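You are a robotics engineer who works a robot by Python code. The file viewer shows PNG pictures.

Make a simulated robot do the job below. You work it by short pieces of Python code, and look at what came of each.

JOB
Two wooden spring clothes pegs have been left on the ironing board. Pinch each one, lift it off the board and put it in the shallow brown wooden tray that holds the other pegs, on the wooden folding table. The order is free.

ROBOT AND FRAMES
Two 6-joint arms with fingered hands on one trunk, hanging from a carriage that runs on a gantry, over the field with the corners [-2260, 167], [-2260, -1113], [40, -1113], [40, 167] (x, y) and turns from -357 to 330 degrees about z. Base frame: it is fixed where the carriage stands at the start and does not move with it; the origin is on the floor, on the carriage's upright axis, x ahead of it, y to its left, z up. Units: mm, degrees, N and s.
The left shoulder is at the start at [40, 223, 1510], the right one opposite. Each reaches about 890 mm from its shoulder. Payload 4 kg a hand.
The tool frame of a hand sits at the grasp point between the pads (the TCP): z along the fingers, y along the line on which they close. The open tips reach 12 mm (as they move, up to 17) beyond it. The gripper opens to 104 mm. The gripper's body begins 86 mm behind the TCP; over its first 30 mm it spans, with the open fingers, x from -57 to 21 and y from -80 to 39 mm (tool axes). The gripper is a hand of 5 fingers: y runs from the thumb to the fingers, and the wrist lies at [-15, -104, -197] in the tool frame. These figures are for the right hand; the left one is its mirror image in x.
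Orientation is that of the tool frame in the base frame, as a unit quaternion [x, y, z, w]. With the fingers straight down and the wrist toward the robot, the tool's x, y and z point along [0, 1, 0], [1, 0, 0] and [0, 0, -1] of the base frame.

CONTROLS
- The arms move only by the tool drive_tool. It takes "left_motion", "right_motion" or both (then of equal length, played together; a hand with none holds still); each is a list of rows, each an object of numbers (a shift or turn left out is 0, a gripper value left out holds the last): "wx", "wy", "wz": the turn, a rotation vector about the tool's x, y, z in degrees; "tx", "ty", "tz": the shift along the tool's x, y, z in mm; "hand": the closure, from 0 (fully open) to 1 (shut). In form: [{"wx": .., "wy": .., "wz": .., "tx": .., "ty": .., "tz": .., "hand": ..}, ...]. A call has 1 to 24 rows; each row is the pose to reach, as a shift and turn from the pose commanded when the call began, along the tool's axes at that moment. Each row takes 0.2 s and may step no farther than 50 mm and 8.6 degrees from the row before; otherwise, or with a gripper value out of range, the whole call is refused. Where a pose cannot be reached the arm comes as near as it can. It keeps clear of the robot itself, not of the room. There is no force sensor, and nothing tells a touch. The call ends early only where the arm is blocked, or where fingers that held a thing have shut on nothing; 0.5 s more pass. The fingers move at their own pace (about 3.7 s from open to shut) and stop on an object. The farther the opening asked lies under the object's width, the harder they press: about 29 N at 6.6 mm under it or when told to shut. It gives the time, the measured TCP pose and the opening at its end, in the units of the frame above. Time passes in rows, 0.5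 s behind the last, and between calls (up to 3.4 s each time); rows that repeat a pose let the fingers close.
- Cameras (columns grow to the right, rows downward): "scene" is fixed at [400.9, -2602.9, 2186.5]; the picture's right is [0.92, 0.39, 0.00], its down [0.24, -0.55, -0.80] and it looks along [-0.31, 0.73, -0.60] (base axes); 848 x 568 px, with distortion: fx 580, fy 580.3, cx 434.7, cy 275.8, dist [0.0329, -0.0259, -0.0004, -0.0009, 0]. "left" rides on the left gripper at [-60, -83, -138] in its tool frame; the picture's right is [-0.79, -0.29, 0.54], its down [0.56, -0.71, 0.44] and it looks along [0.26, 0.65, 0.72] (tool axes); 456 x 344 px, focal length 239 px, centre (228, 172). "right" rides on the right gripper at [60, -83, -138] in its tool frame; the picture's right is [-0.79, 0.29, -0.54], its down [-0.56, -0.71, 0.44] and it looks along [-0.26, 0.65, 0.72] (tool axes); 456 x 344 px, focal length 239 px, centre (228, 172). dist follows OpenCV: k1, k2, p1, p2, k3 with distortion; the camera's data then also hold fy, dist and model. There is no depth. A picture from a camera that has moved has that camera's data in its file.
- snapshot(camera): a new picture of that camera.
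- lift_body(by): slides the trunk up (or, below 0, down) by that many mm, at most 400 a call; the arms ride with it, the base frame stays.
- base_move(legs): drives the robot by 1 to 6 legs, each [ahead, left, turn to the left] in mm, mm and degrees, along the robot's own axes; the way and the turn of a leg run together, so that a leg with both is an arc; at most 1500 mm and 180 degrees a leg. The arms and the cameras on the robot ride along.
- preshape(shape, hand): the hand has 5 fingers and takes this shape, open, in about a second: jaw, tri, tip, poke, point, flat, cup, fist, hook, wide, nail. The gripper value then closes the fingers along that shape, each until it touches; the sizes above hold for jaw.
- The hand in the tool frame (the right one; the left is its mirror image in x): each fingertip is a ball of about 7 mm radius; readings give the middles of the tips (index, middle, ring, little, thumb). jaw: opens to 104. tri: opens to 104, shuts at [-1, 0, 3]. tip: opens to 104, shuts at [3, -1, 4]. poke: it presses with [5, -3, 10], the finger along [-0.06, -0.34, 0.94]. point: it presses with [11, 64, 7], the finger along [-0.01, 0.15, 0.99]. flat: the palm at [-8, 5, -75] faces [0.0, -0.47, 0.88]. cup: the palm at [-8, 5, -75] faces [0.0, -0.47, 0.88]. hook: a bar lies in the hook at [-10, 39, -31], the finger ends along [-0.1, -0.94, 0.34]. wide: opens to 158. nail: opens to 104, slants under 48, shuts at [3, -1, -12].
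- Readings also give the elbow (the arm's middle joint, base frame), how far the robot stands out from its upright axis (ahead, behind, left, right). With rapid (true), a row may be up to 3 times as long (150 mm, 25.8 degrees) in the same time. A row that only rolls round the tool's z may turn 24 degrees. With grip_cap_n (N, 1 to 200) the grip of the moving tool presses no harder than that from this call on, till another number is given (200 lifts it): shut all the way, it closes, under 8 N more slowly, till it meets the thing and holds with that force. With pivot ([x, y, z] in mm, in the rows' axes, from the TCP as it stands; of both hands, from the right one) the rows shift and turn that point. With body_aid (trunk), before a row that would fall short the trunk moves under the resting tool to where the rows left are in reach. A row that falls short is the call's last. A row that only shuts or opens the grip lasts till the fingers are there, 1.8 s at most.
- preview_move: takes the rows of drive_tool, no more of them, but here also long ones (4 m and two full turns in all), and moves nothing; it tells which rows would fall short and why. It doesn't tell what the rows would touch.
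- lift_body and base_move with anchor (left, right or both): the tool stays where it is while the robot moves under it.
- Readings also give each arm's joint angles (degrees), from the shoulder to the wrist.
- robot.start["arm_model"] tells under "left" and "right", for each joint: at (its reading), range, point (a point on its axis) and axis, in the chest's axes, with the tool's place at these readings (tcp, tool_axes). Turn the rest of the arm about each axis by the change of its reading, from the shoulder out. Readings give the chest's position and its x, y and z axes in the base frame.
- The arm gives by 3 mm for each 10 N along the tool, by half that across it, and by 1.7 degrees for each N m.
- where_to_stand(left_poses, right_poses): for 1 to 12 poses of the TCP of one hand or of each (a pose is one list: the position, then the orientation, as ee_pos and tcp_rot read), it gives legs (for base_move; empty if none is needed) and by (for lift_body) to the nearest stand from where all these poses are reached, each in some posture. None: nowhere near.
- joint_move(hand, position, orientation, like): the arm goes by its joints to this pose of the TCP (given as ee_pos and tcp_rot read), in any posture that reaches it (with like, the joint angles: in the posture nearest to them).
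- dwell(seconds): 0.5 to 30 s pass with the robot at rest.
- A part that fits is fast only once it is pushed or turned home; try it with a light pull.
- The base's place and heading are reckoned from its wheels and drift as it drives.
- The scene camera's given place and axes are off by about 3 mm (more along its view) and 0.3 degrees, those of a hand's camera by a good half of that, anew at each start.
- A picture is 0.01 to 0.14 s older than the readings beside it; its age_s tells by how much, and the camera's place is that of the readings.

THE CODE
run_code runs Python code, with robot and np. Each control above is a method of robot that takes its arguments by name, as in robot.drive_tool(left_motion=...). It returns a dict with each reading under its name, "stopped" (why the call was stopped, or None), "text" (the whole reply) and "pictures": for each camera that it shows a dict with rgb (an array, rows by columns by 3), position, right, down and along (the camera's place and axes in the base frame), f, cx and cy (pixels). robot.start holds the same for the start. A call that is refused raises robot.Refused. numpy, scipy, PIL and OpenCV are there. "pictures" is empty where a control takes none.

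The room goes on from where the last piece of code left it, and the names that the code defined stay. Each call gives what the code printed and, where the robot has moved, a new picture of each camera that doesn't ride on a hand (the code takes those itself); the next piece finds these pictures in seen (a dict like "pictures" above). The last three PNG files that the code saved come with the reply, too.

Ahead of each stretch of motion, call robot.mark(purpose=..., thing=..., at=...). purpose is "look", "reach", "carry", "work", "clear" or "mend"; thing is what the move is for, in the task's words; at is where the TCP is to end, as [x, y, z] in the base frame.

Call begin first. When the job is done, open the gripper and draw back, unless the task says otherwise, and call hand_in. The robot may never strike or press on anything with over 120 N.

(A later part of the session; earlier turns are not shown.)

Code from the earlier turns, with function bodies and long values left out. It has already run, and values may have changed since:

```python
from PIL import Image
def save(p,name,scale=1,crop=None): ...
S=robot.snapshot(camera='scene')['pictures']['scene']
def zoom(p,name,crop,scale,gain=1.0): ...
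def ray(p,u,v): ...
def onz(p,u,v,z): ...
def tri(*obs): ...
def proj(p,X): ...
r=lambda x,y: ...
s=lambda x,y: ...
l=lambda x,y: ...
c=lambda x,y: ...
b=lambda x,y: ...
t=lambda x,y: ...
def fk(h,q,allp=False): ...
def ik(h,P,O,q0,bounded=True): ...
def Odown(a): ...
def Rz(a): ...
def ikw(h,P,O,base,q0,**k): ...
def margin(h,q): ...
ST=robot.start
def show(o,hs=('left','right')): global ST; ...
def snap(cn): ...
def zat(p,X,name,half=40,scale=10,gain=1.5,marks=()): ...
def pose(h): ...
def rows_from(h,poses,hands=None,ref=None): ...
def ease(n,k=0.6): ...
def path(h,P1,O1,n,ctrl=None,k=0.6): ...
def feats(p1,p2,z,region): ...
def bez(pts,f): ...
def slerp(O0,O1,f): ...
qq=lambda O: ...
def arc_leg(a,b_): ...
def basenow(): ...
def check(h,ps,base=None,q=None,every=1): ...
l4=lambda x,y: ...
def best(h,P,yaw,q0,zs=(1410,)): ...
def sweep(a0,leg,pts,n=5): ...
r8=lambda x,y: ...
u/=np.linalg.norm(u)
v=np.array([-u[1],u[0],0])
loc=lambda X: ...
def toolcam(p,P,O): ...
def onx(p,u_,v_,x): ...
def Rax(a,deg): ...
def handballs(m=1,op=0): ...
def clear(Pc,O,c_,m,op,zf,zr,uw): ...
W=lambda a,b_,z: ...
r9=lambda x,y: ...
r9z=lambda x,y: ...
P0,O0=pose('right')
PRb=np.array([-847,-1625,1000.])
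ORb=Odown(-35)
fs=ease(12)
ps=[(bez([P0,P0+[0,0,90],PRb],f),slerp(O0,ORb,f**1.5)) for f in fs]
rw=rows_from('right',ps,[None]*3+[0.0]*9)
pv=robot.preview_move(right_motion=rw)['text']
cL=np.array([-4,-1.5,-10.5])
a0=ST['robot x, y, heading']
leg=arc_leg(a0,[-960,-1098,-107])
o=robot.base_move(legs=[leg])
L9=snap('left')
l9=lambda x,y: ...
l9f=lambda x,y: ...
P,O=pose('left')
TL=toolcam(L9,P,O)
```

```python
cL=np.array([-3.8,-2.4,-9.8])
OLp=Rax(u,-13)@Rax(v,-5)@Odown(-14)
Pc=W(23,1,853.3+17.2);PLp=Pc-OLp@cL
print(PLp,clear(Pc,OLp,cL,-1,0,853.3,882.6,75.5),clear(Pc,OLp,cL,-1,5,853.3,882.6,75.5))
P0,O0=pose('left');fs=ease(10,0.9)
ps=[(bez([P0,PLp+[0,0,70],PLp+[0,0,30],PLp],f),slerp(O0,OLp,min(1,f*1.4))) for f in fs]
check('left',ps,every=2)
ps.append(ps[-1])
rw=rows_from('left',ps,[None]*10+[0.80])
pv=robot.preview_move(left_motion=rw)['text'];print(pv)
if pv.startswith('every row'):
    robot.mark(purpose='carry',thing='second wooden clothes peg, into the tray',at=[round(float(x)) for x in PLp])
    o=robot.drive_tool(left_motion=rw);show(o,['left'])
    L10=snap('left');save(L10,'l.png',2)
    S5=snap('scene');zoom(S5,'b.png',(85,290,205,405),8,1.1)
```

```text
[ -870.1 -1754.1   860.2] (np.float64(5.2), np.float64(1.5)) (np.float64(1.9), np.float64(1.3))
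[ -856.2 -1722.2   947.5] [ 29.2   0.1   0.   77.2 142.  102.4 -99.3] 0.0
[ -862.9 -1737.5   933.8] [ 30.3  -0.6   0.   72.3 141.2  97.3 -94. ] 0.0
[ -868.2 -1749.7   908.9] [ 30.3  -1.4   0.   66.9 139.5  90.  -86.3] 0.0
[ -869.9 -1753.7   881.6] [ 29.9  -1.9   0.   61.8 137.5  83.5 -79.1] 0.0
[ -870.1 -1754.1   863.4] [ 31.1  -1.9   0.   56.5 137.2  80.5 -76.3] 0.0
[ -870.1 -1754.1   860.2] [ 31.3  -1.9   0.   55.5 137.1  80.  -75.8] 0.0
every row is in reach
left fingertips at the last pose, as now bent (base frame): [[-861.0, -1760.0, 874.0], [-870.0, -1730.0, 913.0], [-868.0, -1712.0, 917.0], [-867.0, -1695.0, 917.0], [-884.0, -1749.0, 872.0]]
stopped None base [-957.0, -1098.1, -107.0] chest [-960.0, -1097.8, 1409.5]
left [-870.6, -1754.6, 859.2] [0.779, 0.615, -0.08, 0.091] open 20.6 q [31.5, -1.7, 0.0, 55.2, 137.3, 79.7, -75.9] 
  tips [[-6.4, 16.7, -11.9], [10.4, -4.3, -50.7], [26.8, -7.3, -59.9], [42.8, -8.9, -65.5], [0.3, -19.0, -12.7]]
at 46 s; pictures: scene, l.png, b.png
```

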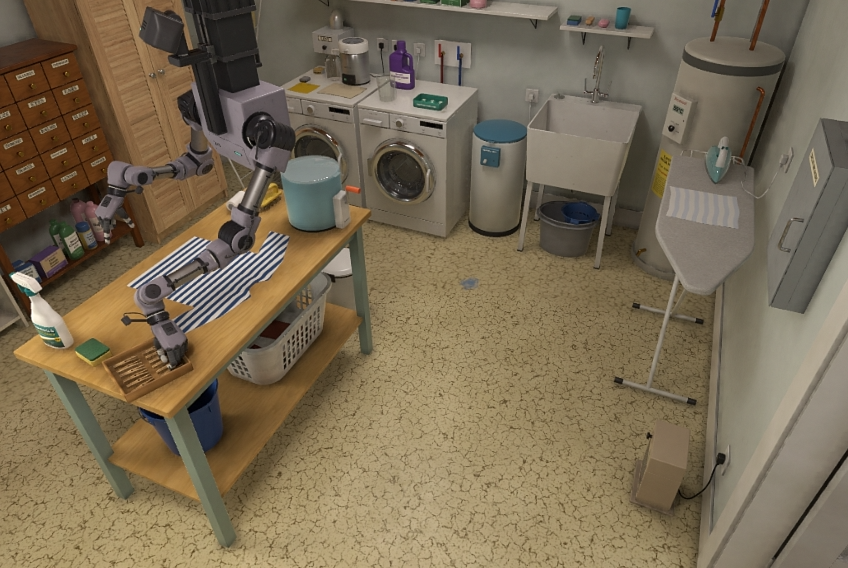

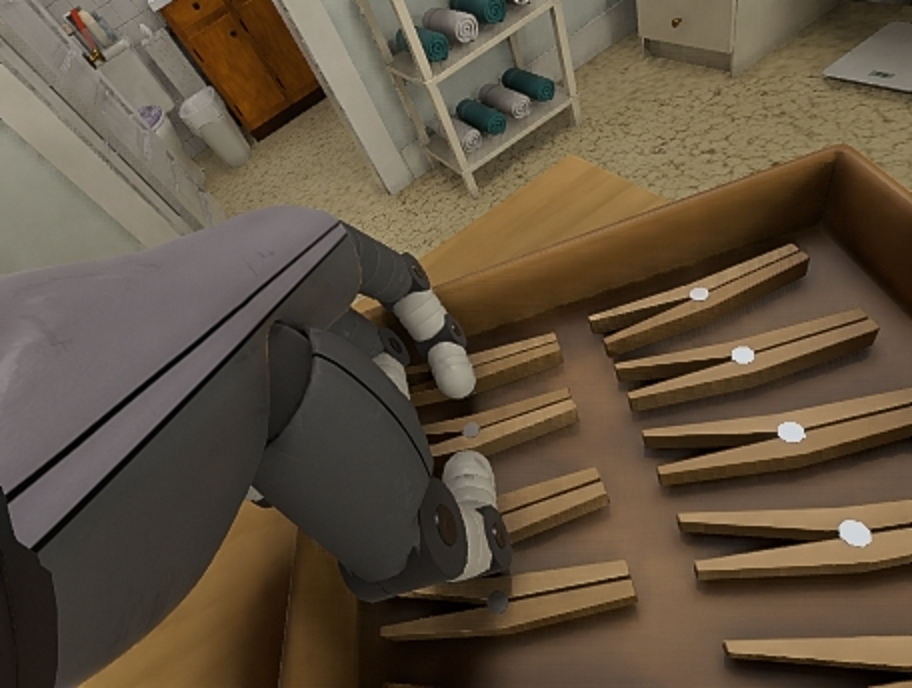

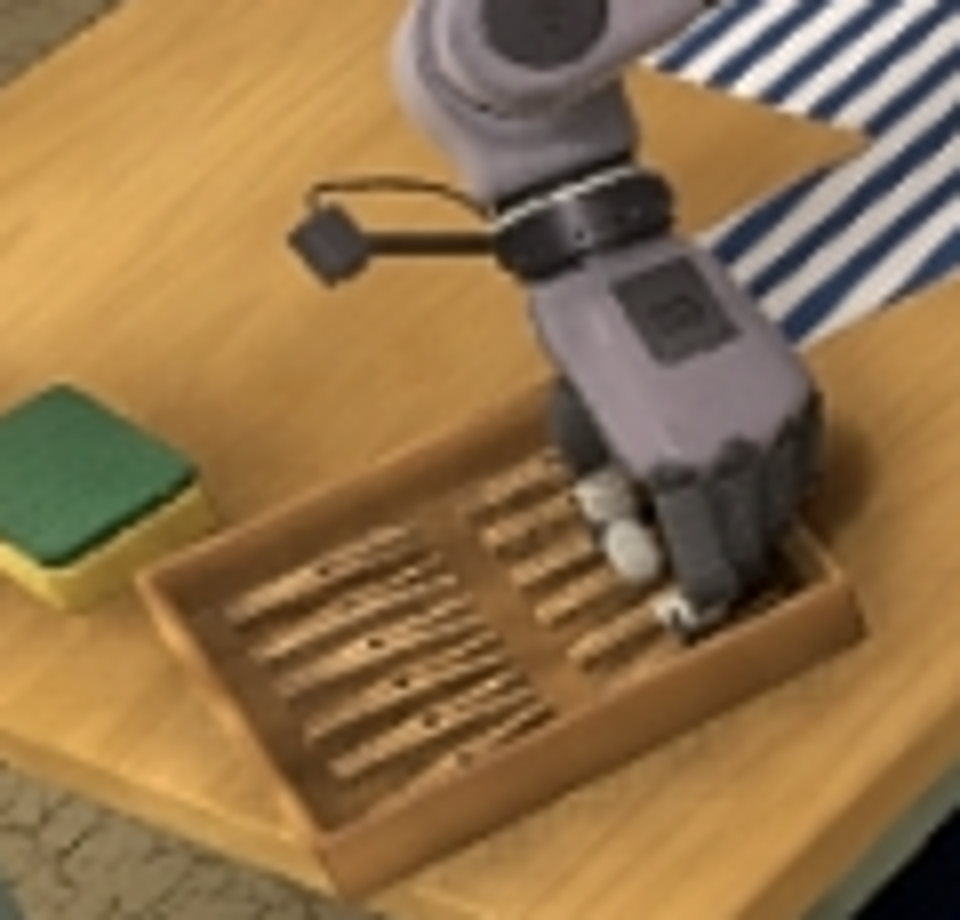

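```python
P0,O0=pose('left');PLb=np.array([-850,-1675,1005.])
fs=ease(11)
ps=[(bez([P0,P0+[0,0,90],PLb],f),O0) for f in fs]
check('left',ps,every=3)
rw=rows_from('left',ps,[None]*3+[0.0]*8)
pv=robot.preview_move(left_motion=rw)['text'];print(pv)
if pv.startswith('every row'):
    robot.mark(purpose='clear',thing='second wooden clothes peg, now in the tray',at=PLb.tolist())
    o=robot.drive_tool(left_motion=rw);show(o)
    L11=snap('left');save(L11,'l.png',2)
    S6=snap('scene')
    f=lambda p,b_,k:np.array(Image.fromarray(p['rgb']).crop(b_).resize(((b_[2]-b_[0])*k,(b_[3]-b_[1])*k),Image.BICUBIC))
    Image.fromarray(np.hstack([f(p,(70,315,205,410),6) for p in (S,S6)])).save('a.png')
    Image.fromarray(np.hstack([f(p,(645,130,795,300),5) for p in (S,S6)])).save('b.png')
```

```text
[ -870.5 -1754.4   868.2] [ 30.9  -1.9   0.   57.8 137.4  81.3 -77. ] 0.0
[ -868.4 -1746.2   914.2] [ 27.3  -2.1   0.   71.9 137.7  89.1 -84.2] 0.0
[ -861.2 -1718.4   965. ] [ 22.2  -2.9   0.   89.  136.4  97.8 -92.4] 0.0
[ -852.  -1682.8   999.3] [ 17.2  -4.    0.  102.7 134.1 103.7 -99. ] 0.0
[ -850. -1675.  1005.] [  16.2   -4.3    0.   105.3  133.5  104.7 -100.3] 0.0
every row is in reach
left fingertips at the last pose, as now bent (base frame): [[-835.0, -1682.0, 1019.0], [-851.0, -1652.0, 1053.0], [-849.0, -1634.0, 1058.0], [-848.0, -1617.0, 1059.0], [-868.0, -1667.0, 1018.0]]
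stopped None base [-957.0, -1098.1, -107.0] chest [-960.0, -1097.8, 1409.5]
left [-850.5, -1674.1, 1004.6] [0.779, 0.615, -0.08, 0.091] open 95.3 q [16.1, -4.0, 0.0, 105.3, 133.9, 104.6, -100.2] 
  tips [[-10.9, 58.6, 3.2], [9.8, -3.5, -47.4], [26.3, -6.8, -56.6], [42.1, -10.7, -62.2], [-0.1, -59.4, 1.2]]
right [-1399.5, -1389.7, 999.7] [1.0, -0.031, -0.001, 0.0] open 99.7 q [-13.5, 31.1, 0.0, 127.9, 28.1, -72.3, 6.1] 
  tips [[10.8, 58.8, 3.6], [-10.0, -3.9, -47.3], [-25.8, -7.7, -56.3], [-40.9, -10.7, -62.6], [0.0, -60.3, 2.6]]
at 50 s; pictures: scene, l.png, a.png, b.png
```

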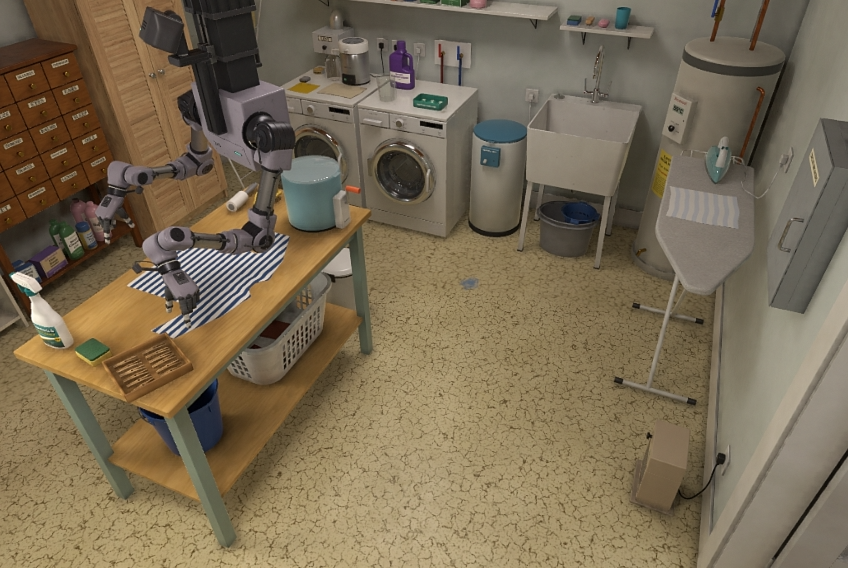

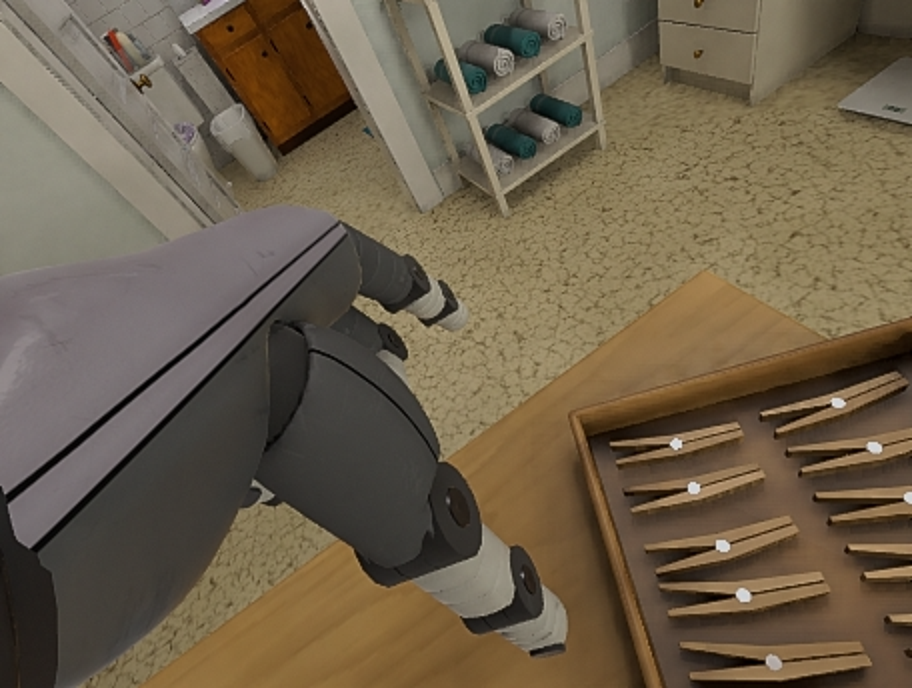

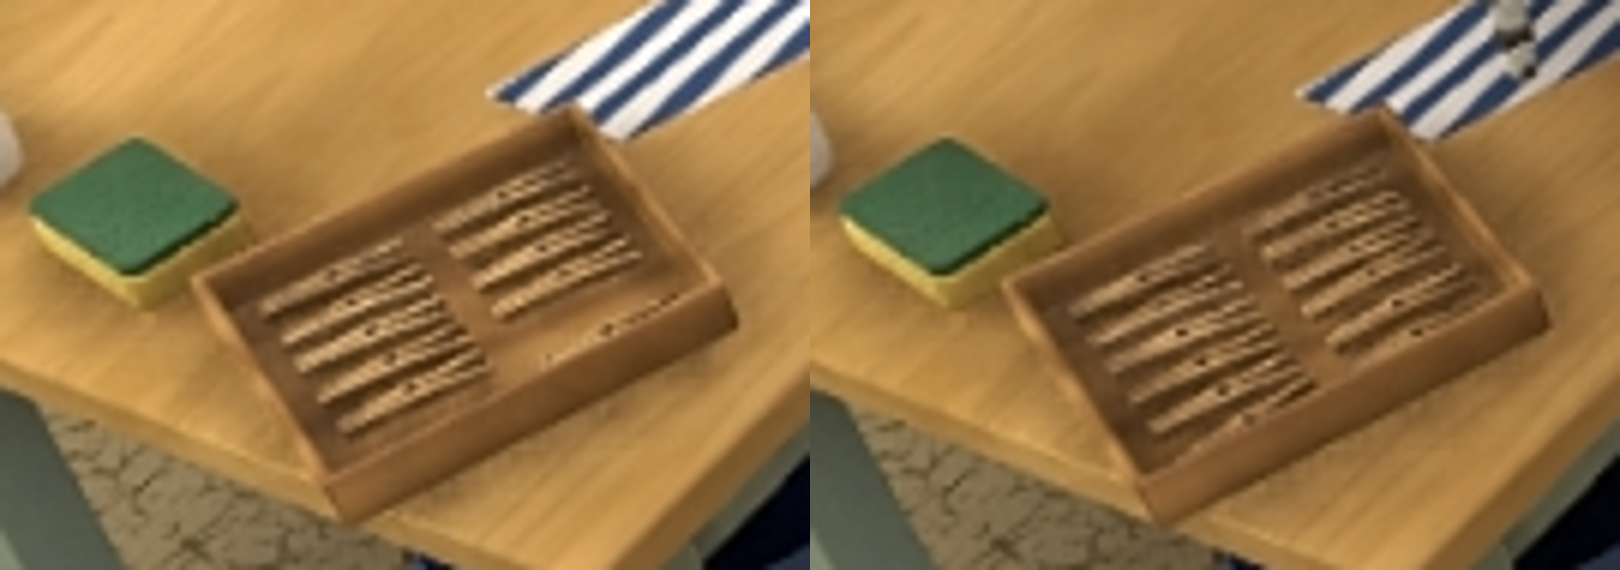

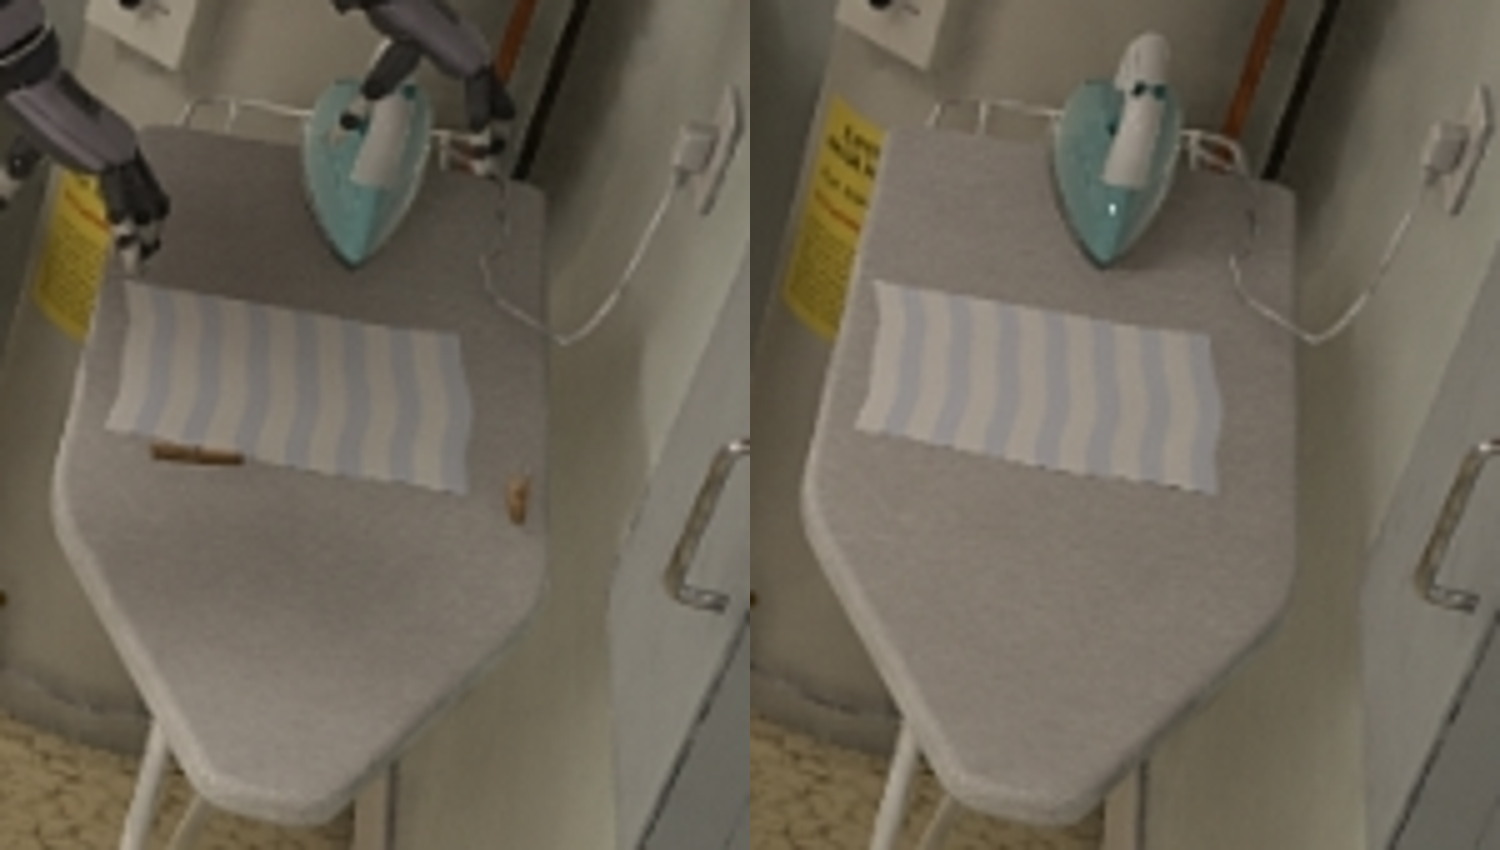

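```python
g=lambda p,x,y:loc(onz(p,x/2-2.4,y/2+3.9,861.5))[:2]
for nm,p,d in (('before',L9,dict(p6=((621,404),(693,372)),p4=((672,514),(759,480)),p3=((705,584),(806,555)))),('after',L11,dict(p6=((676,444),(741,428)),p4=((723,546),(795,523)),p3=((743,595),(826,581))))):
    for k,(a,b_) in d.items():
        A=g(p,*a);D=A-g(p,*b_);print(nm,k,A,round(np.degrees(np.arctan2(D[1],D[0])),1))
```

```text
before p6 [52.3 -0. ] 89.9
before p4 [-2.  -0.3] 91.9
before p3 [-29.3  -0.6] 89.7
after p6 [51.7 -0.9] 89.9
after p4 [-6.7 -2.1] 96.0
after p3 [-29.3  -1.4] 89.5
at 50 s; pictures: none, as the robot has not moved
```

Request:
hand_in()

```text
Handed in.
```

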